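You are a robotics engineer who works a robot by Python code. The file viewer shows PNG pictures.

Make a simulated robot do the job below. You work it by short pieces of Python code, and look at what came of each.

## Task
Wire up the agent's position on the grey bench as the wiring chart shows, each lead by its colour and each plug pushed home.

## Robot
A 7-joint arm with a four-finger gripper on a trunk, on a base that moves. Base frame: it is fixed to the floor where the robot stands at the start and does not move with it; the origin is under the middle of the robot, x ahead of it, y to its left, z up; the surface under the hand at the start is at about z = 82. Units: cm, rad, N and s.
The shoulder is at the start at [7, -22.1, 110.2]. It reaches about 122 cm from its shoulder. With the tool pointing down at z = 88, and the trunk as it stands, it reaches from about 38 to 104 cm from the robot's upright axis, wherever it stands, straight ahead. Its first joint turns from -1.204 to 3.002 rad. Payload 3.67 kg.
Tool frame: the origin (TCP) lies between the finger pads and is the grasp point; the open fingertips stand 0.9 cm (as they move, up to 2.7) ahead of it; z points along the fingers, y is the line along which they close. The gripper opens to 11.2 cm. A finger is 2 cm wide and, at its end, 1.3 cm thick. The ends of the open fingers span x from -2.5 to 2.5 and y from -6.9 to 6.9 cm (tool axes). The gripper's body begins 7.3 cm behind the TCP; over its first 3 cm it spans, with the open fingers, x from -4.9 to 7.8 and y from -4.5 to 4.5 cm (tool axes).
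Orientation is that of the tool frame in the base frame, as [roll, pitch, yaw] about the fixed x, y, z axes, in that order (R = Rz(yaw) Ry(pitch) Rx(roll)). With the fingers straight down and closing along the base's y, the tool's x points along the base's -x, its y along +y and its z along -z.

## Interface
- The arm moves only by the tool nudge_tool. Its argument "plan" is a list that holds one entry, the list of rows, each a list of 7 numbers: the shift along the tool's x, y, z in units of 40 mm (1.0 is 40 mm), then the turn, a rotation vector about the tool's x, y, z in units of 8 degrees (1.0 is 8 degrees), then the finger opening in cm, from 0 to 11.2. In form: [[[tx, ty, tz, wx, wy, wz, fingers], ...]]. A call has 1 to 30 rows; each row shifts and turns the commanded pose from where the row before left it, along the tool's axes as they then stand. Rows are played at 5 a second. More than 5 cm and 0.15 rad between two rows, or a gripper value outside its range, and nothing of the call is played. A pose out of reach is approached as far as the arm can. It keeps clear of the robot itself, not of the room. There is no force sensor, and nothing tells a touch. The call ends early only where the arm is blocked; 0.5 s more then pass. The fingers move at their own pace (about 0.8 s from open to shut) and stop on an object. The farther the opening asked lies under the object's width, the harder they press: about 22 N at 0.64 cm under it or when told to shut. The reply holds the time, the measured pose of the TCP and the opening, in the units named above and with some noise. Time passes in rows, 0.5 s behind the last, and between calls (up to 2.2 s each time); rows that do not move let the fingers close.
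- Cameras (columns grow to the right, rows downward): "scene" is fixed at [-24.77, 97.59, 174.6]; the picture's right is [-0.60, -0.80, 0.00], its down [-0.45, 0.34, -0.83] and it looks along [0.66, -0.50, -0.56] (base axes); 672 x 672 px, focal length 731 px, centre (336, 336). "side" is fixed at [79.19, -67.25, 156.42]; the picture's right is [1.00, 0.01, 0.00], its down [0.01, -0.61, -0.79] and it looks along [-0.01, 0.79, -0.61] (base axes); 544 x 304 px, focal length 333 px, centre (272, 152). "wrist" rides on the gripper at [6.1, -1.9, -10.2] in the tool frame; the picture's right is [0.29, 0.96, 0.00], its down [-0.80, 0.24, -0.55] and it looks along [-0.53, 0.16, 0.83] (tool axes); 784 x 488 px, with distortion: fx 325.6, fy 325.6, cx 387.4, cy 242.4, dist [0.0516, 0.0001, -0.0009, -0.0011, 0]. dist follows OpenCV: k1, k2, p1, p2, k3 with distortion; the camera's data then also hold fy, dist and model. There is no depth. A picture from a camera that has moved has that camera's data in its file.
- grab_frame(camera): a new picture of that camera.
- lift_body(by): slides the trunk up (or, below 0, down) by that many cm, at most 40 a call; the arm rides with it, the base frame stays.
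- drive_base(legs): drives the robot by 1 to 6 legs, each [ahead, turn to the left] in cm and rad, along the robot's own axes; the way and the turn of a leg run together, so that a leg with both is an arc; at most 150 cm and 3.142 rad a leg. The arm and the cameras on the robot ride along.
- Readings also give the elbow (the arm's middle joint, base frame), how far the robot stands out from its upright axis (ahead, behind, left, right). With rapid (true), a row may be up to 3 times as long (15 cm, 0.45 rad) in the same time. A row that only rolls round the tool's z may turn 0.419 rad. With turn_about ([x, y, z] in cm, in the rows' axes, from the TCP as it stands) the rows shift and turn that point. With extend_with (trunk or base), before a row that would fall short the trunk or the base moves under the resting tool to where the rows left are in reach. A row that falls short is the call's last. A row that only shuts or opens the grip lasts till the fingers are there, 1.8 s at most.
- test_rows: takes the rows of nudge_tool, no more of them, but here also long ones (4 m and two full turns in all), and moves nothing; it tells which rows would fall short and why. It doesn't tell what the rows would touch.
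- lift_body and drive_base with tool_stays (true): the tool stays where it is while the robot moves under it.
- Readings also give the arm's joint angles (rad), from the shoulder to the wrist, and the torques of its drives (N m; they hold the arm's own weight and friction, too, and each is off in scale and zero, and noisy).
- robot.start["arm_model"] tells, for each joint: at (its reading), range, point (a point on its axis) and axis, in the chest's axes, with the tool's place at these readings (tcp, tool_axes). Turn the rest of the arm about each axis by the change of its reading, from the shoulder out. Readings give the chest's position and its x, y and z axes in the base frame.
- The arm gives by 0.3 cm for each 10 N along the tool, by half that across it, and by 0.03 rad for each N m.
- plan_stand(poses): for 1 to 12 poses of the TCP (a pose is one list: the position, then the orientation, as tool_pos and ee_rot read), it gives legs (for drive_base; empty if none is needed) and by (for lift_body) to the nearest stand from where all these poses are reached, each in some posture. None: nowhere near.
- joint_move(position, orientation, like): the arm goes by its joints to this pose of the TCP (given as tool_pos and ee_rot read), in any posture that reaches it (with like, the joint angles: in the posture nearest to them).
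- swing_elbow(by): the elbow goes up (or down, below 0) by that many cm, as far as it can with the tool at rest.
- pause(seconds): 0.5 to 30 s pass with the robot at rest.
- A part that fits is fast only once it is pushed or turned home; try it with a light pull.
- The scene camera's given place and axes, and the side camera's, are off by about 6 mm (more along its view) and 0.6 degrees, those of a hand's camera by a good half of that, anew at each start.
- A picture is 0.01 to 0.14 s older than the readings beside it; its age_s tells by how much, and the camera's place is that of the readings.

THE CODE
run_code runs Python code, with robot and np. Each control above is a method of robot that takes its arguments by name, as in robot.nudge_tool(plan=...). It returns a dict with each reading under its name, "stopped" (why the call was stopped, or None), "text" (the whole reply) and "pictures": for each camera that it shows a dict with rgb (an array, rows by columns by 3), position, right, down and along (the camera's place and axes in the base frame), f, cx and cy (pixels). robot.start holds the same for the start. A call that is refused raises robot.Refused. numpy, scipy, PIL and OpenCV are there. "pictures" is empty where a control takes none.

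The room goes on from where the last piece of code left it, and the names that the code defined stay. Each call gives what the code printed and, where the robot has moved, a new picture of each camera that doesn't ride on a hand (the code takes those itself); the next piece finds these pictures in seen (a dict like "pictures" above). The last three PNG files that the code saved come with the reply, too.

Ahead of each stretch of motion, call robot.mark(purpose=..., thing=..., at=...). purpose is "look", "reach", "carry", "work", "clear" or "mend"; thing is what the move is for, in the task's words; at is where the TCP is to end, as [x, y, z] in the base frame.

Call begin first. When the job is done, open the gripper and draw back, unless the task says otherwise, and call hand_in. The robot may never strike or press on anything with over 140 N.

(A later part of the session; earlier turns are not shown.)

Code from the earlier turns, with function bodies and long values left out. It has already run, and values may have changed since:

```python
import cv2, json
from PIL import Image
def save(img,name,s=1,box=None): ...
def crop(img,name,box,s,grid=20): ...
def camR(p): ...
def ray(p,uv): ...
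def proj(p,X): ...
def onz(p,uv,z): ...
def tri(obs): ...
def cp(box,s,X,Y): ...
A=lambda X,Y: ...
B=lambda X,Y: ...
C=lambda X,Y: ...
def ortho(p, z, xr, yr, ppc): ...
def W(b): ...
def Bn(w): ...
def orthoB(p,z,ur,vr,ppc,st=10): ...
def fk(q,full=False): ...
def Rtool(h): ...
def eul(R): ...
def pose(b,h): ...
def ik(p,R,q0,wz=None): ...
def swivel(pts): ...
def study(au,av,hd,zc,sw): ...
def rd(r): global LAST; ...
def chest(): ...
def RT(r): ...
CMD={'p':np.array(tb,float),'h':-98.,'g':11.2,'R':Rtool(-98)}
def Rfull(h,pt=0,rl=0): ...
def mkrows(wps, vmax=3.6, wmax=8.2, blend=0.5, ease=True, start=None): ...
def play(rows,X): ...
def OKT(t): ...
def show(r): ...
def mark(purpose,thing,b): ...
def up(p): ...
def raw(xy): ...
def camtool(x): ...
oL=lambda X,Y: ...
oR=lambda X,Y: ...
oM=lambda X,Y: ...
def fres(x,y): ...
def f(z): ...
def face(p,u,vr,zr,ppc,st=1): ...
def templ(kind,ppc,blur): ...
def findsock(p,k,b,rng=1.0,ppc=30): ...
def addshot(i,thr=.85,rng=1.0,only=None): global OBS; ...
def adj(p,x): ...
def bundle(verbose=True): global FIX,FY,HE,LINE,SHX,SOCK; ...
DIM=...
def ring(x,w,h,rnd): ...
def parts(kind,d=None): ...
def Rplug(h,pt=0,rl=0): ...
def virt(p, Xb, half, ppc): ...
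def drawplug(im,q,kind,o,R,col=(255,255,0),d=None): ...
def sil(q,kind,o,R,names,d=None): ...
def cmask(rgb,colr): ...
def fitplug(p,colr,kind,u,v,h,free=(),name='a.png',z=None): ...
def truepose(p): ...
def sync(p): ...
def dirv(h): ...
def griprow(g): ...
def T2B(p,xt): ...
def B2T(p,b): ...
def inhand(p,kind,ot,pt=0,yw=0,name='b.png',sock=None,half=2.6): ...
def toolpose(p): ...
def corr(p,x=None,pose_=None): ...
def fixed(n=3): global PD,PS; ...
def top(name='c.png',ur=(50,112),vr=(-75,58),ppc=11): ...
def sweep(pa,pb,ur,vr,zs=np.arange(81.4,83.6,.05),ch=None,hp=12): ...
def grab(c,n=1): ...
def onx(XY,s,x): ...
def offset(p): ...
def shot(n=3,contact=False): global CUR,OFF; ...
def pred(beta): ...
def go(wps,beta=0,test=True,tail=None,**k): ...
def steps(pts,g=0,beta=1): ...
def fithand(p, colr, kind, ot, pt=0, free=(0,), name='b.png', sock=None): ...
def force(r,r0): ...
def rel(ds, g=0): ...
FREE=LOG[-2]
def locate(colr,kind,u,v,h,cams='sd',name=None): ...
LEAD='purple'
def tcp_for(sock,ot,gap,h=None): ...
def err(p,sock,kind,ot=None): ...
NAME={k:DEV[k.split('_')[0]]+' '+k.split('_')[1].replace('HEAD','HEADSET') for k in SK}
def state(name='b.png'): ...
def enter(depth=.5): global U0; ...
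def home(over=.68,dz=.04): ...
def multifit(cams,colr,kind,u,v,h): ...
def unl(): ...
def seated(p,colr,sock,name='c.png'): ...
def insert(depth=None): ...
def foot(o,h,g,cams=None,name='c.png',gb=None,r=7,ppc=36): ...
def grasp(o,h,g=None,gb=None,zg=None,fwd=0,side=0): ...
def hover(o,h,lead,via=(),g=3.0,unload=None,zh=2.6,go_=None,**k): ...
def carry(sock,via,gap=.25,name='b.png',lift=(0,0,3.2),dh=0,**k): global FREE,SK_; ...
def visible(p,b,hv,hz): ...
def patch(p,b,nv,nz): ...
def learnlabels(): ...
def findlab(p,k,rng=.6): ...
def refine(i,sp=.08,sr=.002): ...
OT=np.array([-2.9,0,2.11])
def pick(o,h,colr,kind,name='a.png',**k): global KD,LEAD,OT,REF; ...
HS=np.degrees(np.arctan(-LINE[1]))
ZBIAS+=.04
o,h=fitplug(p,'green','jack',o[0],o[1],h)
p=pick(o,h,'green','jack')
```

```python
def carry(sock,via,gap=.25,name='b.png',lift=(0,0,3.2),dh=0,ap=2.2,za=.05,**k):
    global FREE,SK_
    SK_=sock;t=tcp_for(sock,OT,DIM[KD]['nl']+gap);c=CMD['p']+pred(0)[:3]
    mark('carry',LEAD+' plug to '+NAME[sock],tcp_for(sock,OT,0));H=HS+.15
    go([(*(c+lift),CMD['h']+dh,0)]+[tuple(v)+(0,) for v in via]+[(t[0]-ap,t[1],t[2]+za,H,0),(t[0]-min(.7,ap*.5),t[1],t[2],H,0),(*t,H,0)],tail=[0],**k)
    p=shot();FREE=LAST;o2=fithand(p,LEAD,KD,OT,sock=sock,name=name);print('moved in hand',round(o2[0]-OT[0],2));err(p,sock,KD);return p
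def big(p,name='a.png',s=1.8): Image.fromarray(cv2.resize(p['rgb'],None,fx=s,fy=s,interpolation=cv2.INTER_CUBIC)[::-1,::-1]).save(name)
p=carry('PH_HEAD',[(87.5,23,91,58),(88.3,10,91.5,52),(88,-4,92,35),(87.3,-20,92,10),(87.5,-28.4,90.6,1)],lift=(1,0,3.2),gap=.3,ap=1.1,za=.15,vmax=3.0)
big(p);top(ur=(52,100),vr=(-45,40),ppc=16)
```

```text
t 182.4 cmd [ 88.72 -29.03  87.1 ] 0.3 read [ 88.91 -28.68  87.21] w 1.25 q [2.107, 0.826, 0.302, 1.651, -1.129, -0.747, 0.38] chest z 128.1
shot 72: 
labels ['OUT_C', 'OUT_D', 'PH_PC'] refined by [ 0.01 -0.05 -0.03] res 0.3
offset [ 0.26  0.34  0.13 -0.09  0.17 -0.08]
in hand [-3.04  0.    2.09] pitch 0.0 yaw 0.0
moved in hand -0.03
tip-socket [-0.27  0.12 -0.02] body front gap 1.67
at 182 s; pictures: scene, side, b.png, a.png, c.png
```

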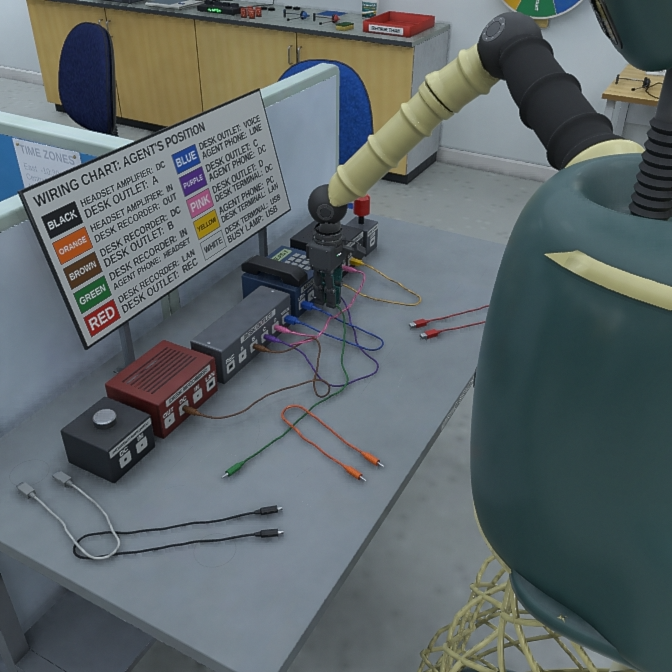

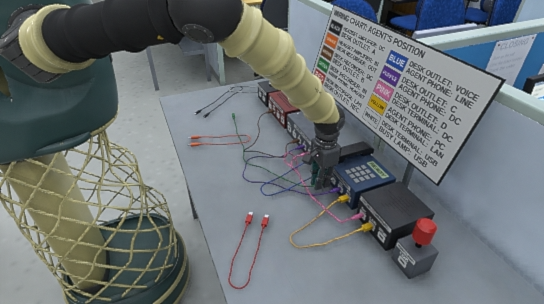

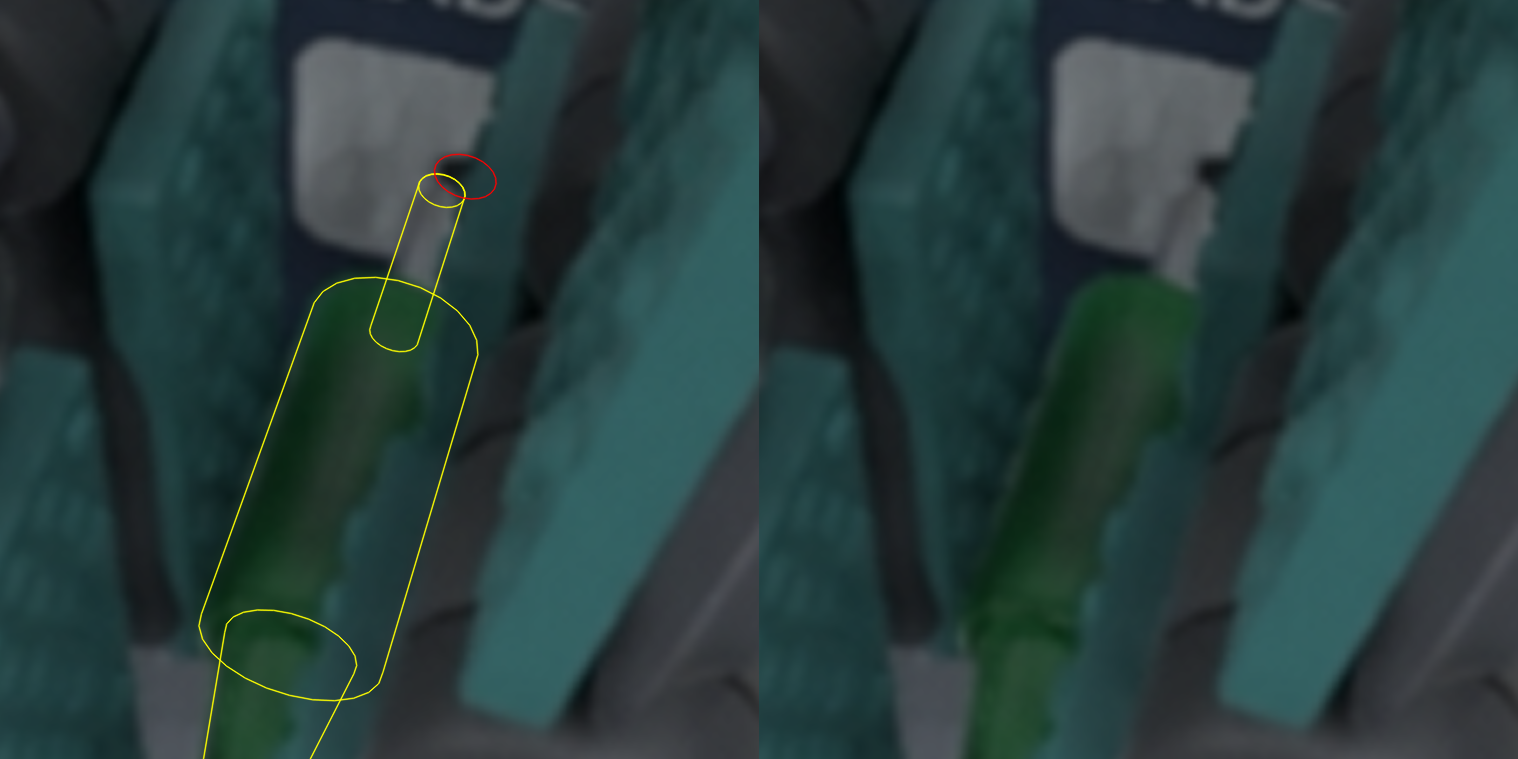

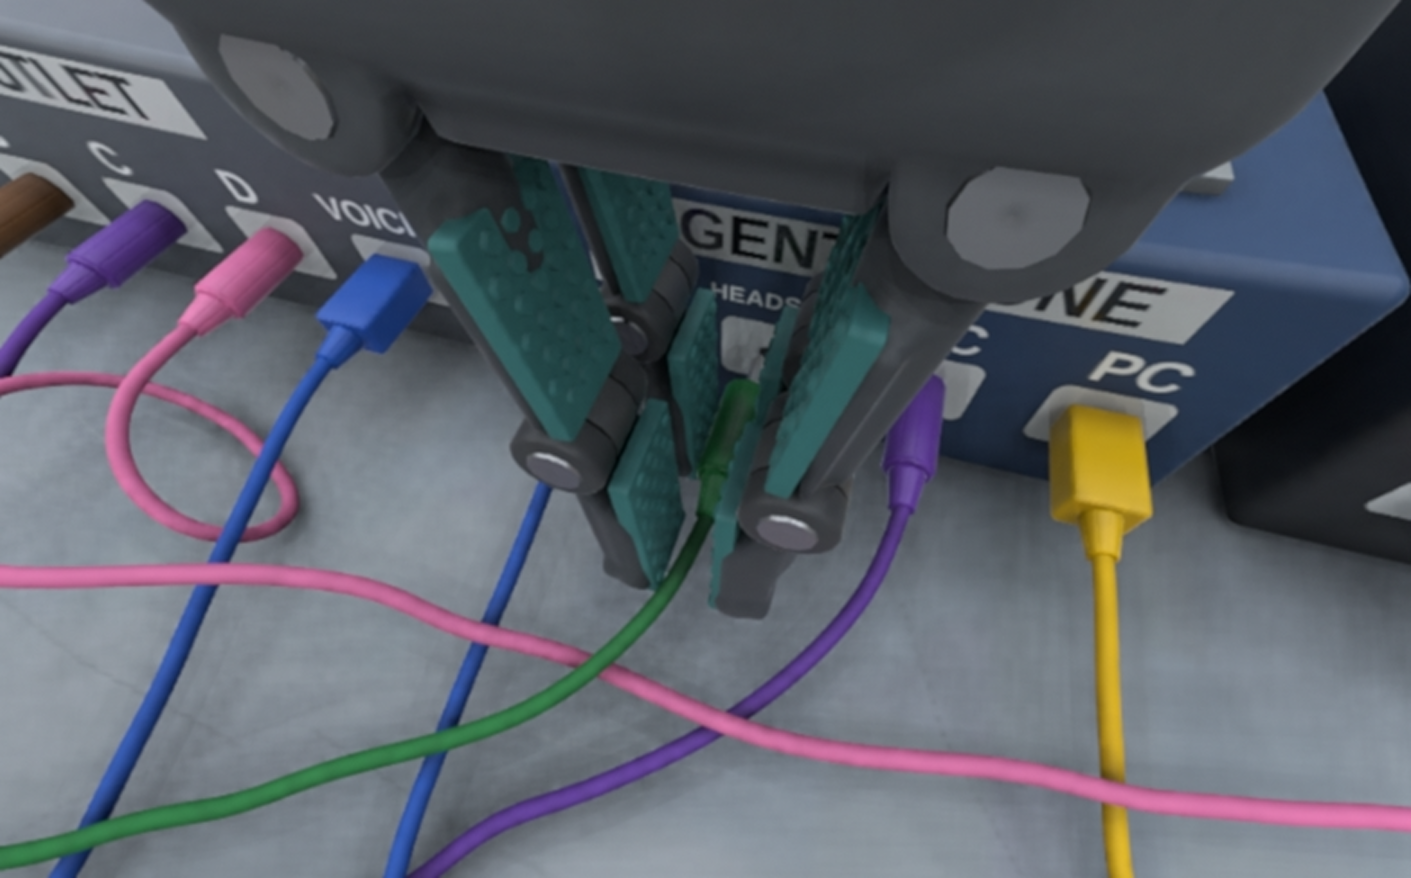

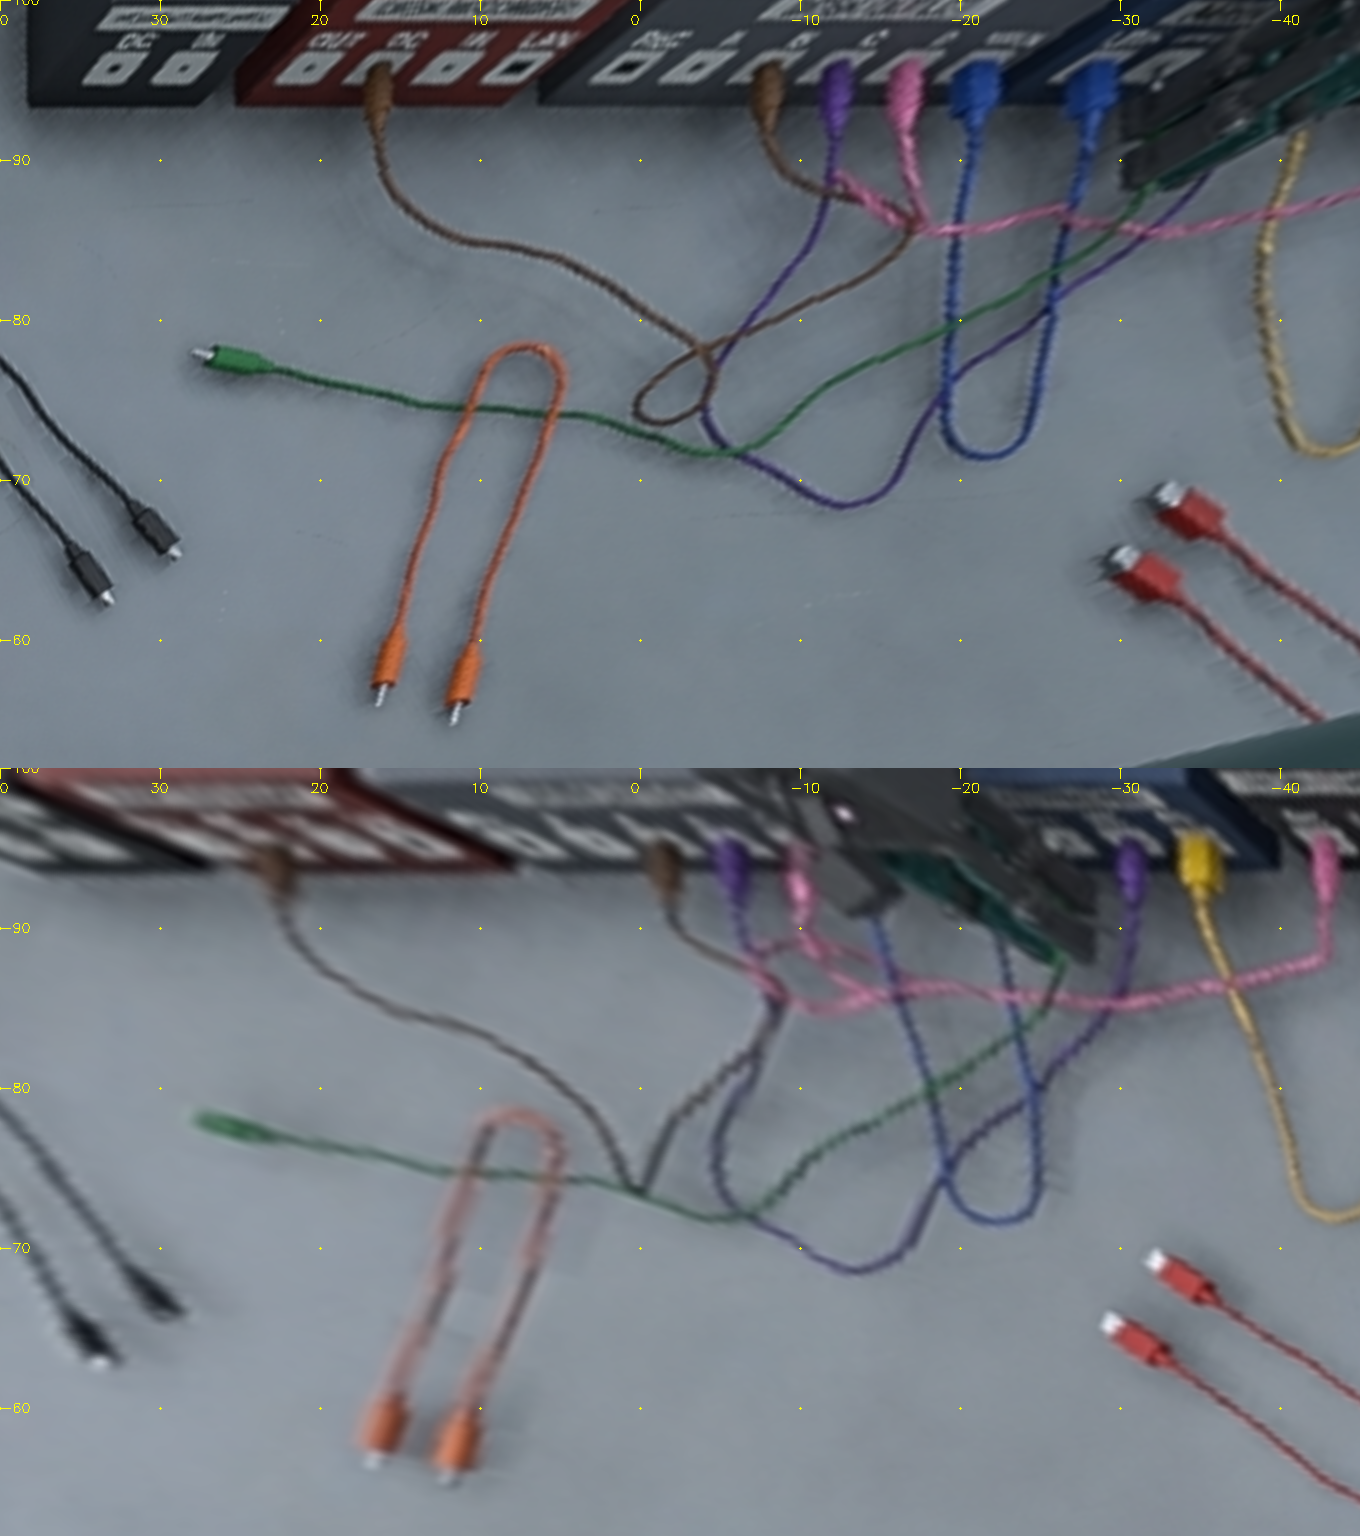

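```python
insert(depth=.7)
```

```text
tip-socket [-0.27  0.12 -0.02] body front gap 1.67
t 183.4 cmd [ 89.69 -29.16  87.12] 0.3 read [ 89.82 -28.97  87.24] w 1.25 q [2.093, 0.82, 0.314, 1.627, -1.114, -0.754, 0.36] chest z 128.25
shot 73: 
labels ['OUT_C', 'OUT_D', 'PH_PC'] refined by [0.01 0.04 0.01] res 0.3
offset [ 0.16  0.3   0.18  0.03  0.08 -0.15]
in hand [-3.02  0.    2.09] pitch 0.0 yaw 0.0
   => gap 0.79  side -0.03  up 0.06  slip -0.01  w 1.25 F [ 5.8 -3.1 -4.1]
t 184.6 cmd [ 91.07 -29.16  87.16] 0.3 read [ 90.46 -28.97  87.32] w 1.25 q [2.073, 0.808, 0.332, 1.593, -1.082, -0.78, 0.333] chest z 128.27
shot 74: 
labels ['OUT_D', 'OUT_VOICE', 'PH_PC'] refined by [ 0.14 -0.05 -0.01] res 0.6
offset [-0.48  0.3   0.14  0.01  0.97 -0.21]
in hand [-2.96  0.    2.09] pitch 0.0 yaw 0.0
   => gap 0.14  side -0.04  up 0.01  slip 0.05  w 1.25 F [24.2 -5.8 -4.9]
at 185 s; pictures: scene, side, a.png, b.png
```

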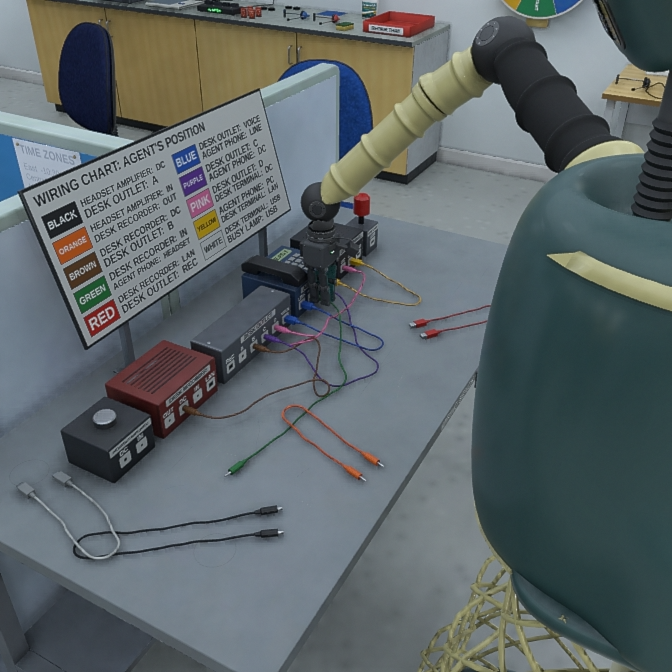

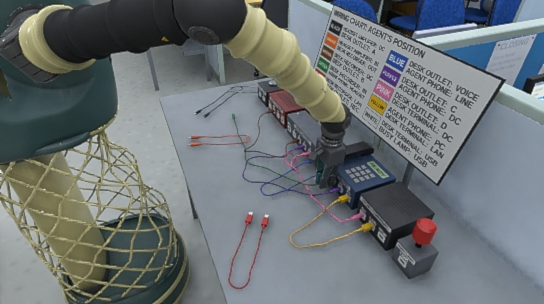

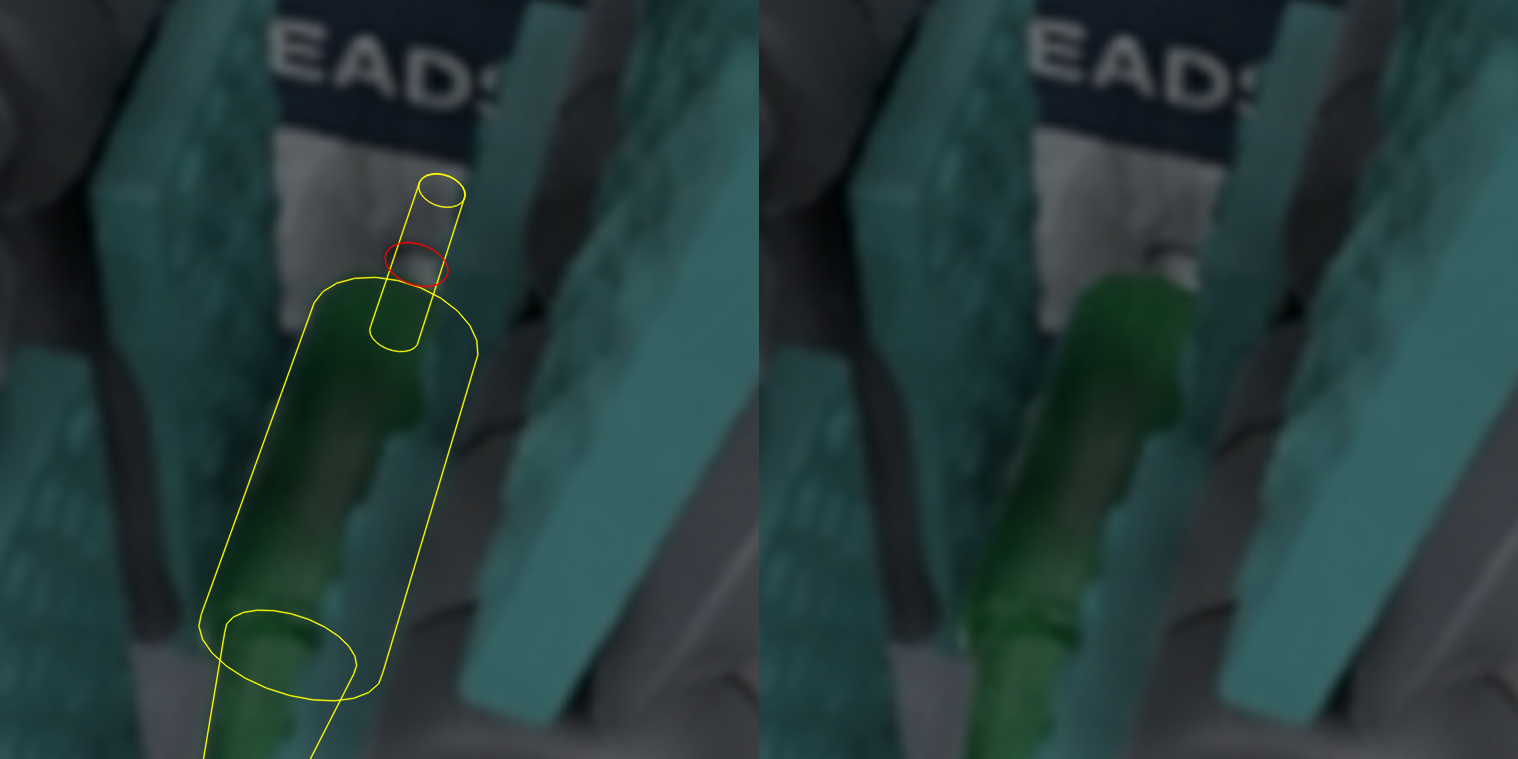

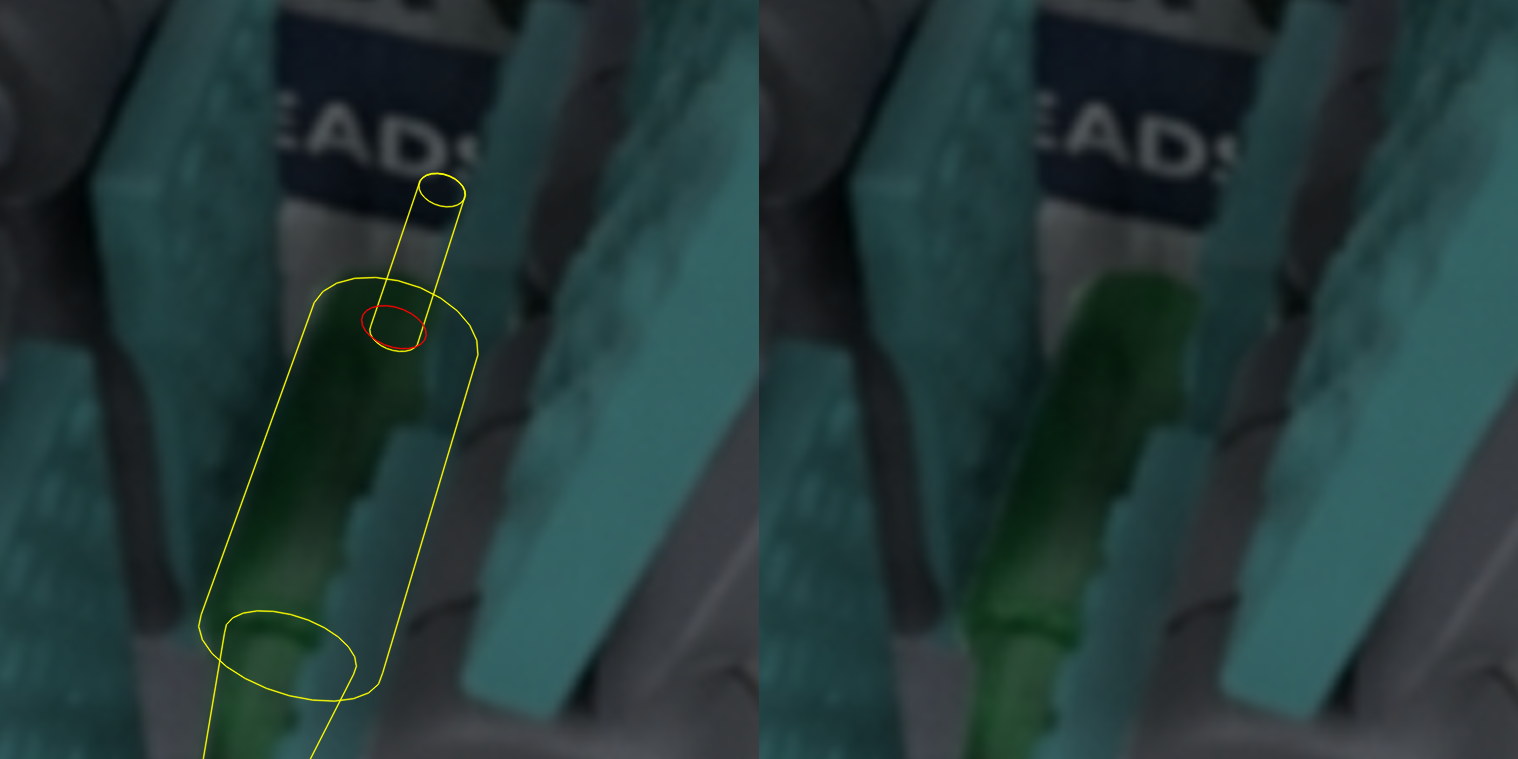

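```python
o,h=locate('green','jack',77.8,26.5,80,cams='s')
p=hover(o,h,'second green plug',via=[(85.5,-24,93,10,2.5),(79,10,93,62,2.8)],unload=unl(),g=2.8,wmax=8.4)
o,h=fitplug(p,'green','jack',o[0],o[1],h,name='c.png')
p=pick(o,h,'green','jack')
print(OT,LAST['gripper_width'])
top(name='b.png',ur=(52,100),vr=(-45,40),ppc=14)
```

```text
green front [77.42 26.22 82.63] h 79.5 fill 0.93 {}
t 185.5 cmd [ 90.39 -29.16  87.16] 0.3 read [ 90.41 -28.9   87.22] w 2.31 q [2.08, 0.819, 0.326, 1.609, -1.112, -0.764, 0.354] chest z 128.26
t 189.5 cmd [76.65 23.02 87.16] 79.6 read [76.73 23.45 87.21] w 2.7 q [1.979, 0.168, 0.681, 1.984, -1.431, -0.688, 0.169] chest z 128.18
shot 75: 75 AMP_DC 0.99 [-0.1   0.01] | 75 AMP_IN 0.97 [-0.08  0.  ] | 
labels ['AMP_DC'] refined by [0.01 0.03 0.04] res 0.4
offset [ 0.19  0.47  0.13 -0.33 -0.03  0.08]
green front [77.55 26.1  82.63] h 79.8 fill 0.96 {}
t 191.0 cmd [76.81 22.75 84.56] 80.0 read [77.22 22.87 84.62] w 1.25 q [1.948, 0.155, 0.649, 1.962, -1.461, -0.656, 0.169] chest z 128.18
shot 76: 76 AMP_DC 0.97 [ 0.12 -0.08] | 
labels [] refined by [ 0.04 -0.01  0.04] res 0.1
offset [ 0.36  0.09  0.16 -0.23 -0.07  0.11]
in hand [-3.18  0.    2.11] pitch 0.0 yaw 0.0
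[-3.22663574  0.          2.11005826] 1.25
at 191 s; pictures: scene, side, c.png, a.png, b.png
```

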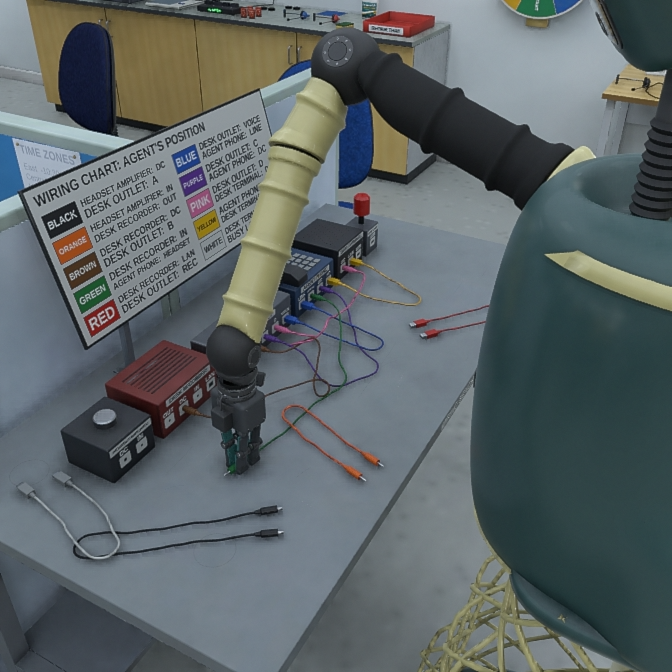

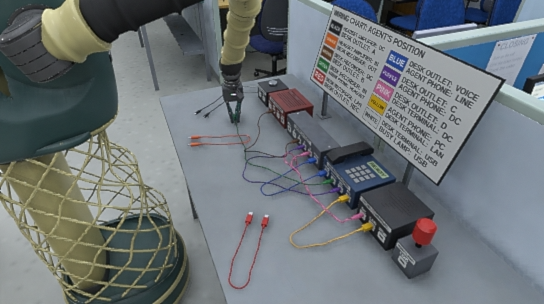

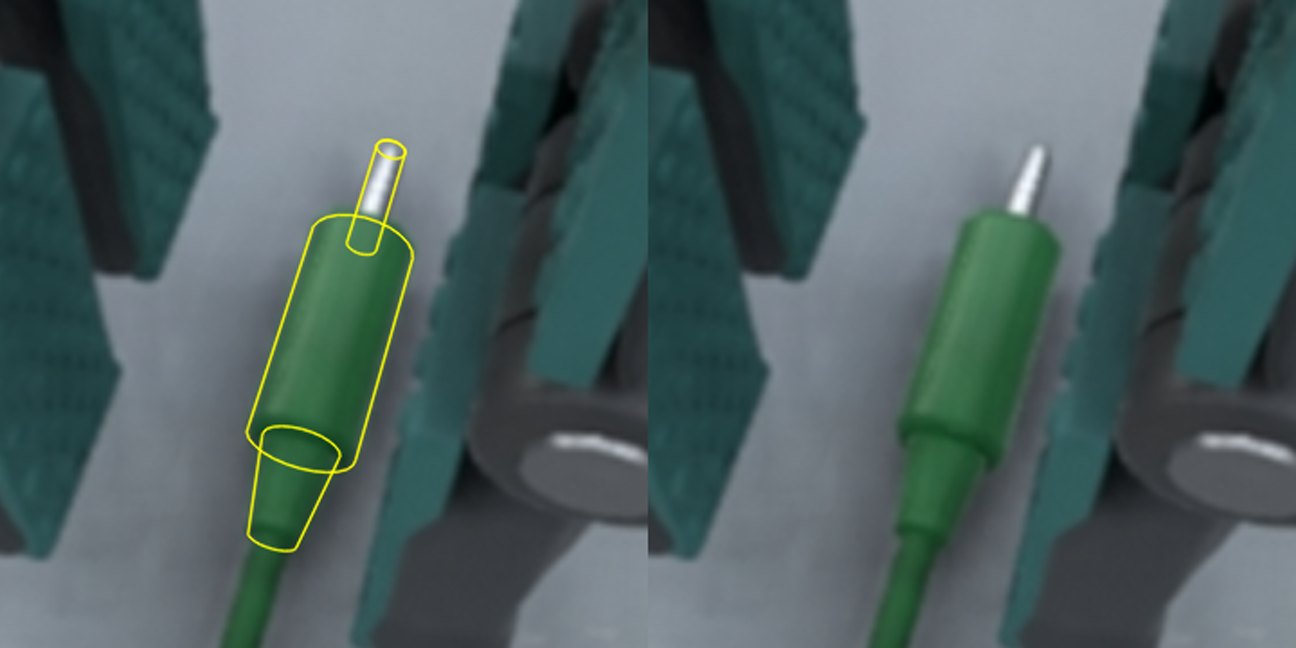

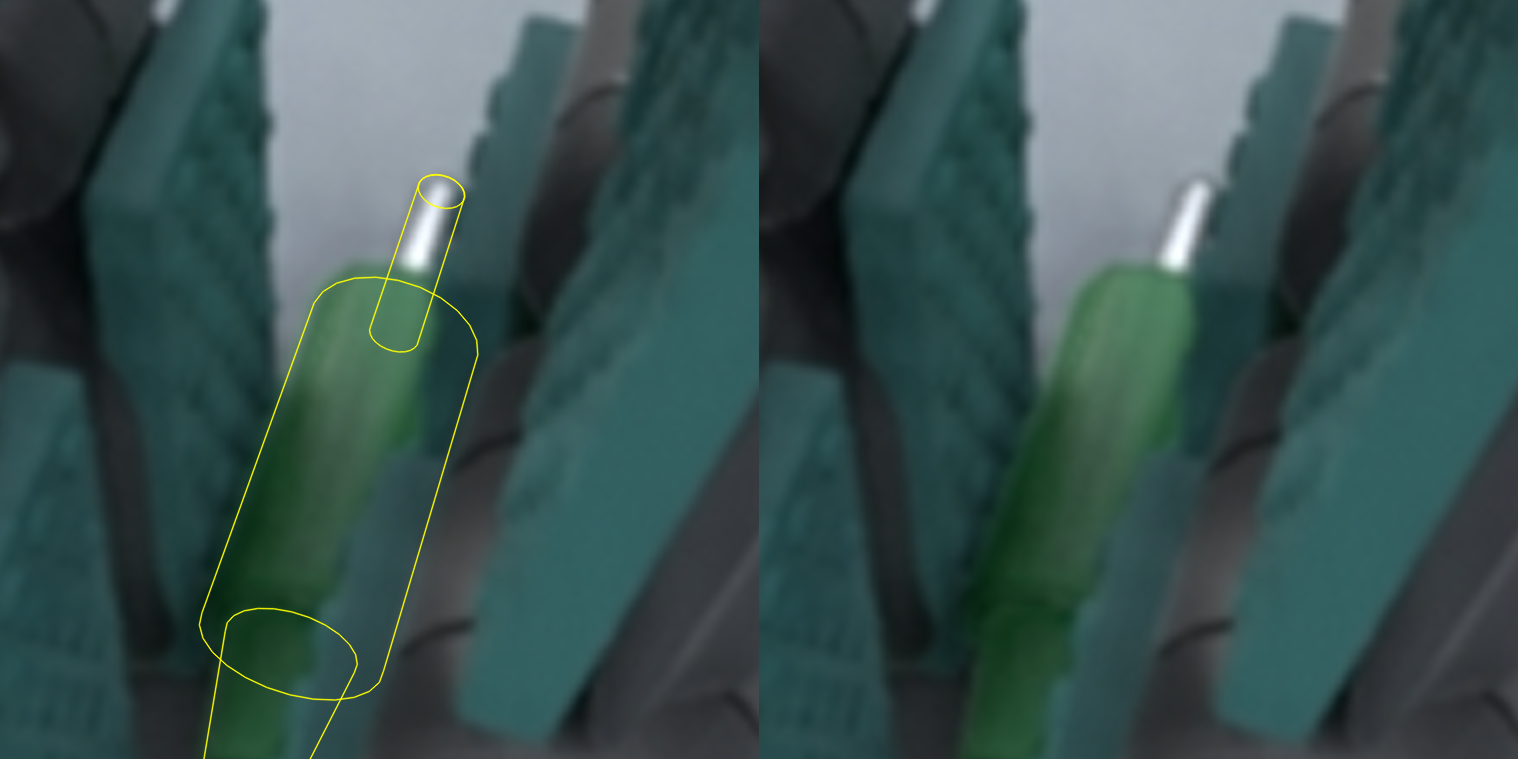

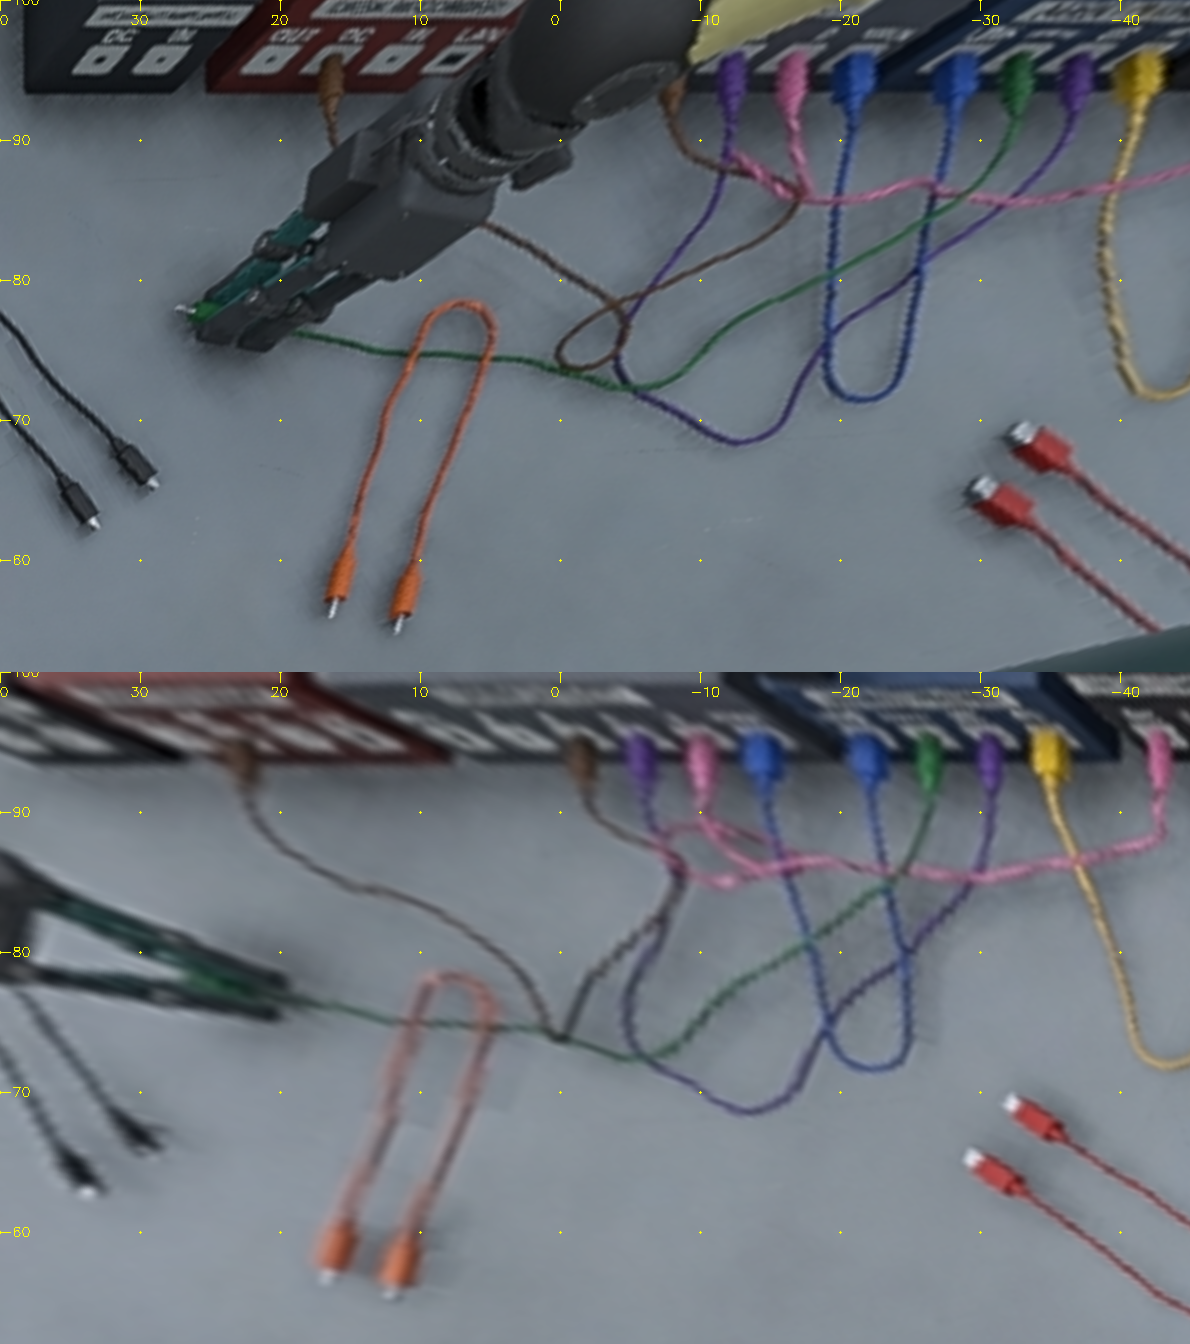

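```python
p=carry('REC_IN',[(83,20.5,90.8,48),(86.8,15,90.5,6)],lift=(1,0,3.2),dh=-4,gap=.3,ap=1.2,za=.15,vmax=3.0)
big(p);top(ur=(52,100),vr=(-20,56),ppc=15)
```

```text
t 194.0 cmd [88.4  14.22 87.12] 0.4 read [88.67 14.42 87.05] w 1.28 q [2.005, 0.216, 0.529, 1.77, -1.117, -0.641, 1.073] chest z 128.2
shot 77: 77 AMP_DC 0.98 [ 0.15 -0.12] | 77 AMP_IN 0.99 [ 0.15 -0.11] | 77 OUT_REC 0.97 [ 0.13 -0.09] | 
labels ['AMP_DC', 'OUT_REC'] refined by [ 0.04 -0.05  0.11] res 0.9
offset [ 0.36  0.26  0.08 -0.4   0.11  0.13]
in hand [-3.25  0.    2.11] pitch 0.0 yaw 0.0
moved in hand -0.02
tip-socket [-0.17 -0.05 -0.06] body front gap 1.57
at 194 s; pictures: scene, side, b.png, a.png, c.png
```

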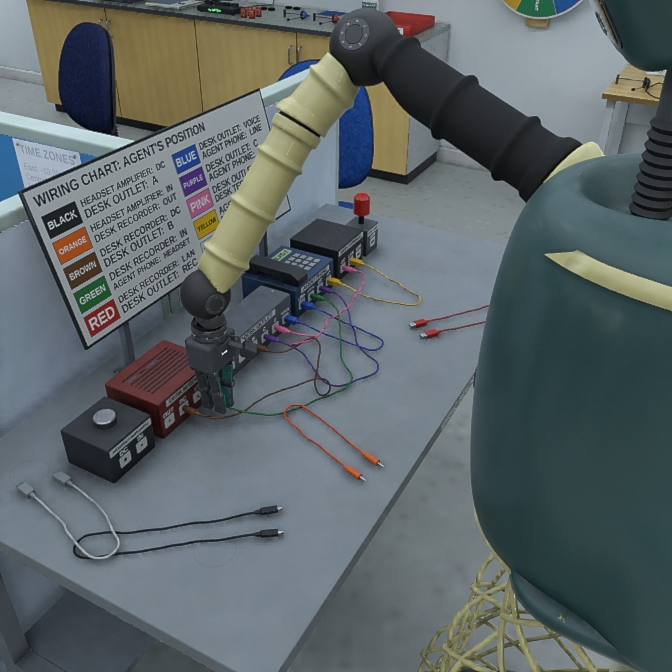

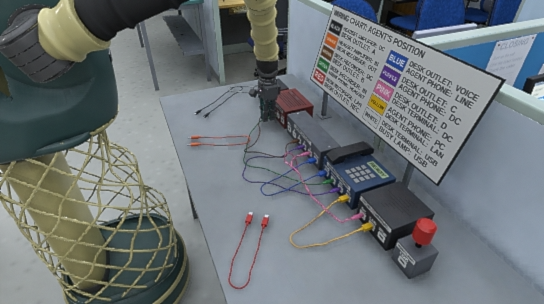

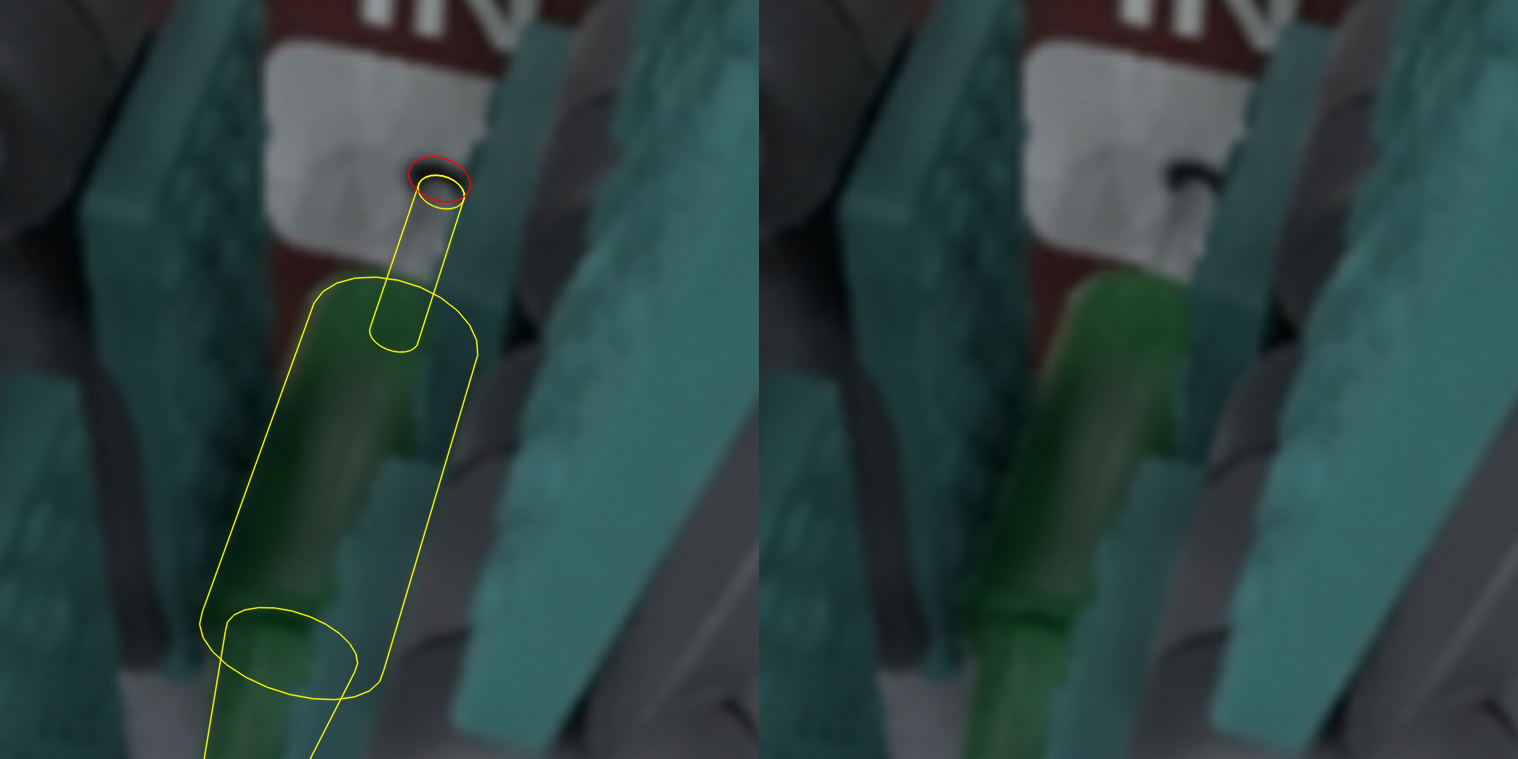

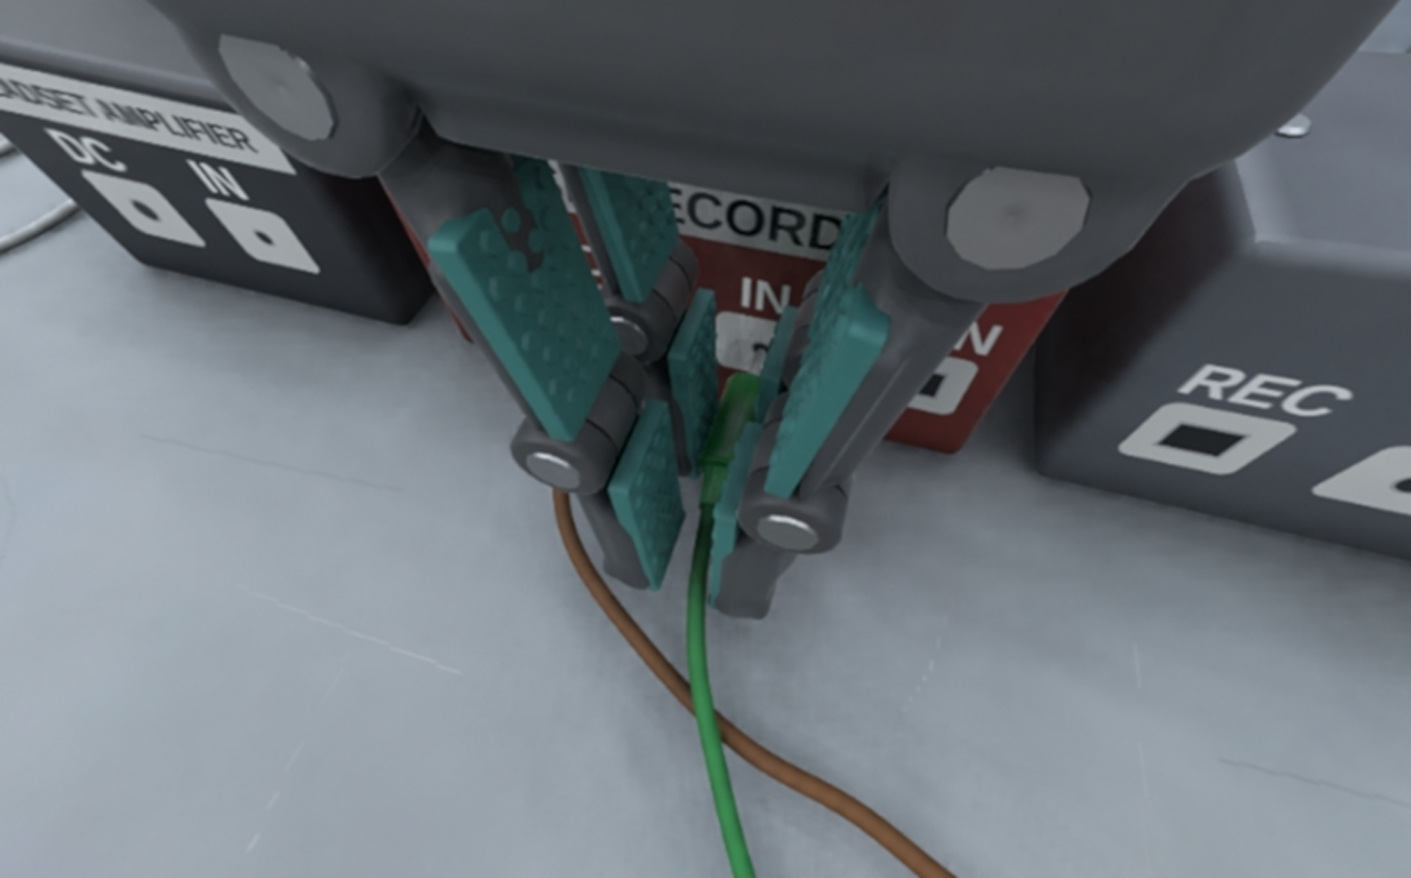

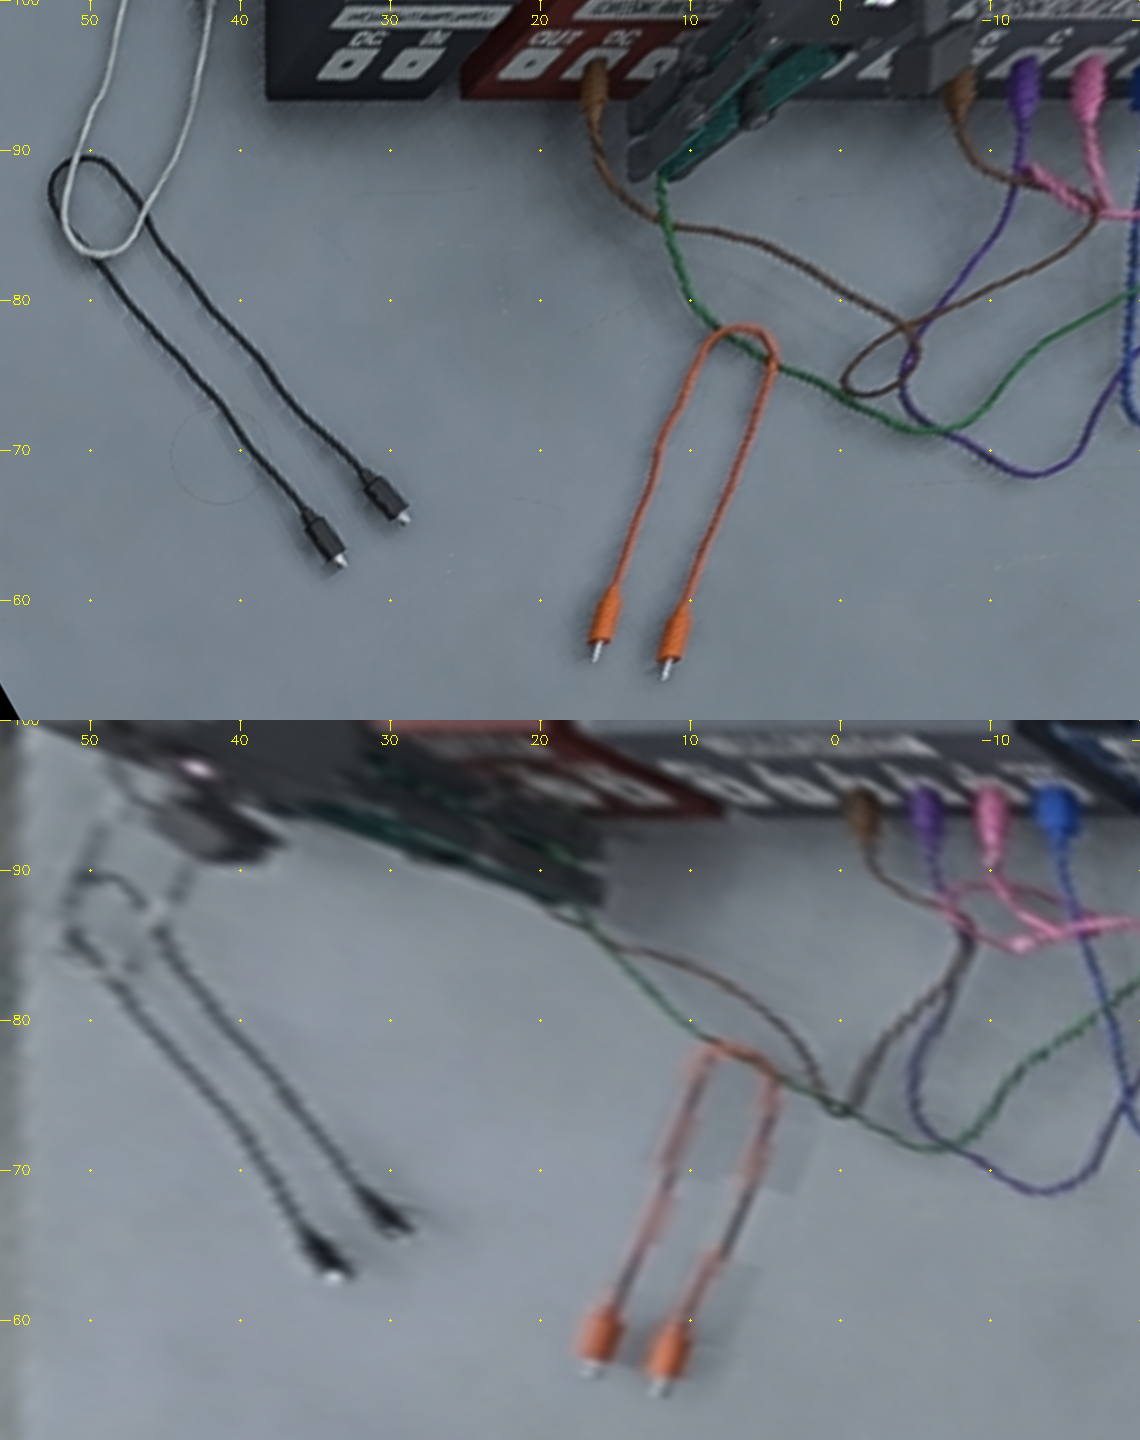

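```python
insert(depth=.7)
```

```text
tip-socket [-0.17 -0.05 -0.06] body front gap 1.57
t 195.1 cmd [89.27 14.27 87.18] 0.4 read [89.46 14.38 87.3 ] w 1.23 q [2.002, 0.215, 0.534, 1.751, -1.107, -0.651, 1.056] chest z 128.2
shot 78: 78 AMP_DC 0.98 [ 0.21 -0.04] | 78 AMP_IN 0.98 [ 0.19 -0.05] | 78 OUT_REC 0.96 [ 0.02 -0.09] | 
labels ['AMP_DC', 'OUT_REC'] refined by [ 0.06  0.01 -0.  ] res 0.8
offset [ 0.24  0.25  0.13 -0.29  0.13  0.17]
in hand [-3.23  0.    2.11] pitch 0.0 yaw 0.0
   => gap 0.82  side -0.01  up 0.05  slip -0.00  w 1.23 F [ 5.4  1.4 -2.2]
t 196.5 cmd [90.65 14.27 87.22] 0.4 read [90.34 14.39 87.24] w 1.23 q [1.984, 0.222, 0.548, 1.716, -1.077, -0.682, 1.012] chest z 128.2
shot 79: 79 AMP_DC 0.98 [ 0.15 -0.09] | 79 AMP_IN 0.98 [ 0.13 -0.09] | 79 OUT_REC 0.97 [ 0.04 -0.05] | 
labels ['OUT_REC'] refined by [0.02 0.01 0.03] res 0.8
offset [-0.3   0.24  0.06 -0.22  1.    0.23]
in hand [-3.1   0.    2.11] pitch 0.0 yaw 0.0
   => gap 0.14  side -0.00  up -0.03  slip 0.13  w 1.23 F [29.8  1.4 -9.4]
at 196 s; pictures: scene, side, a.png, b.png
```

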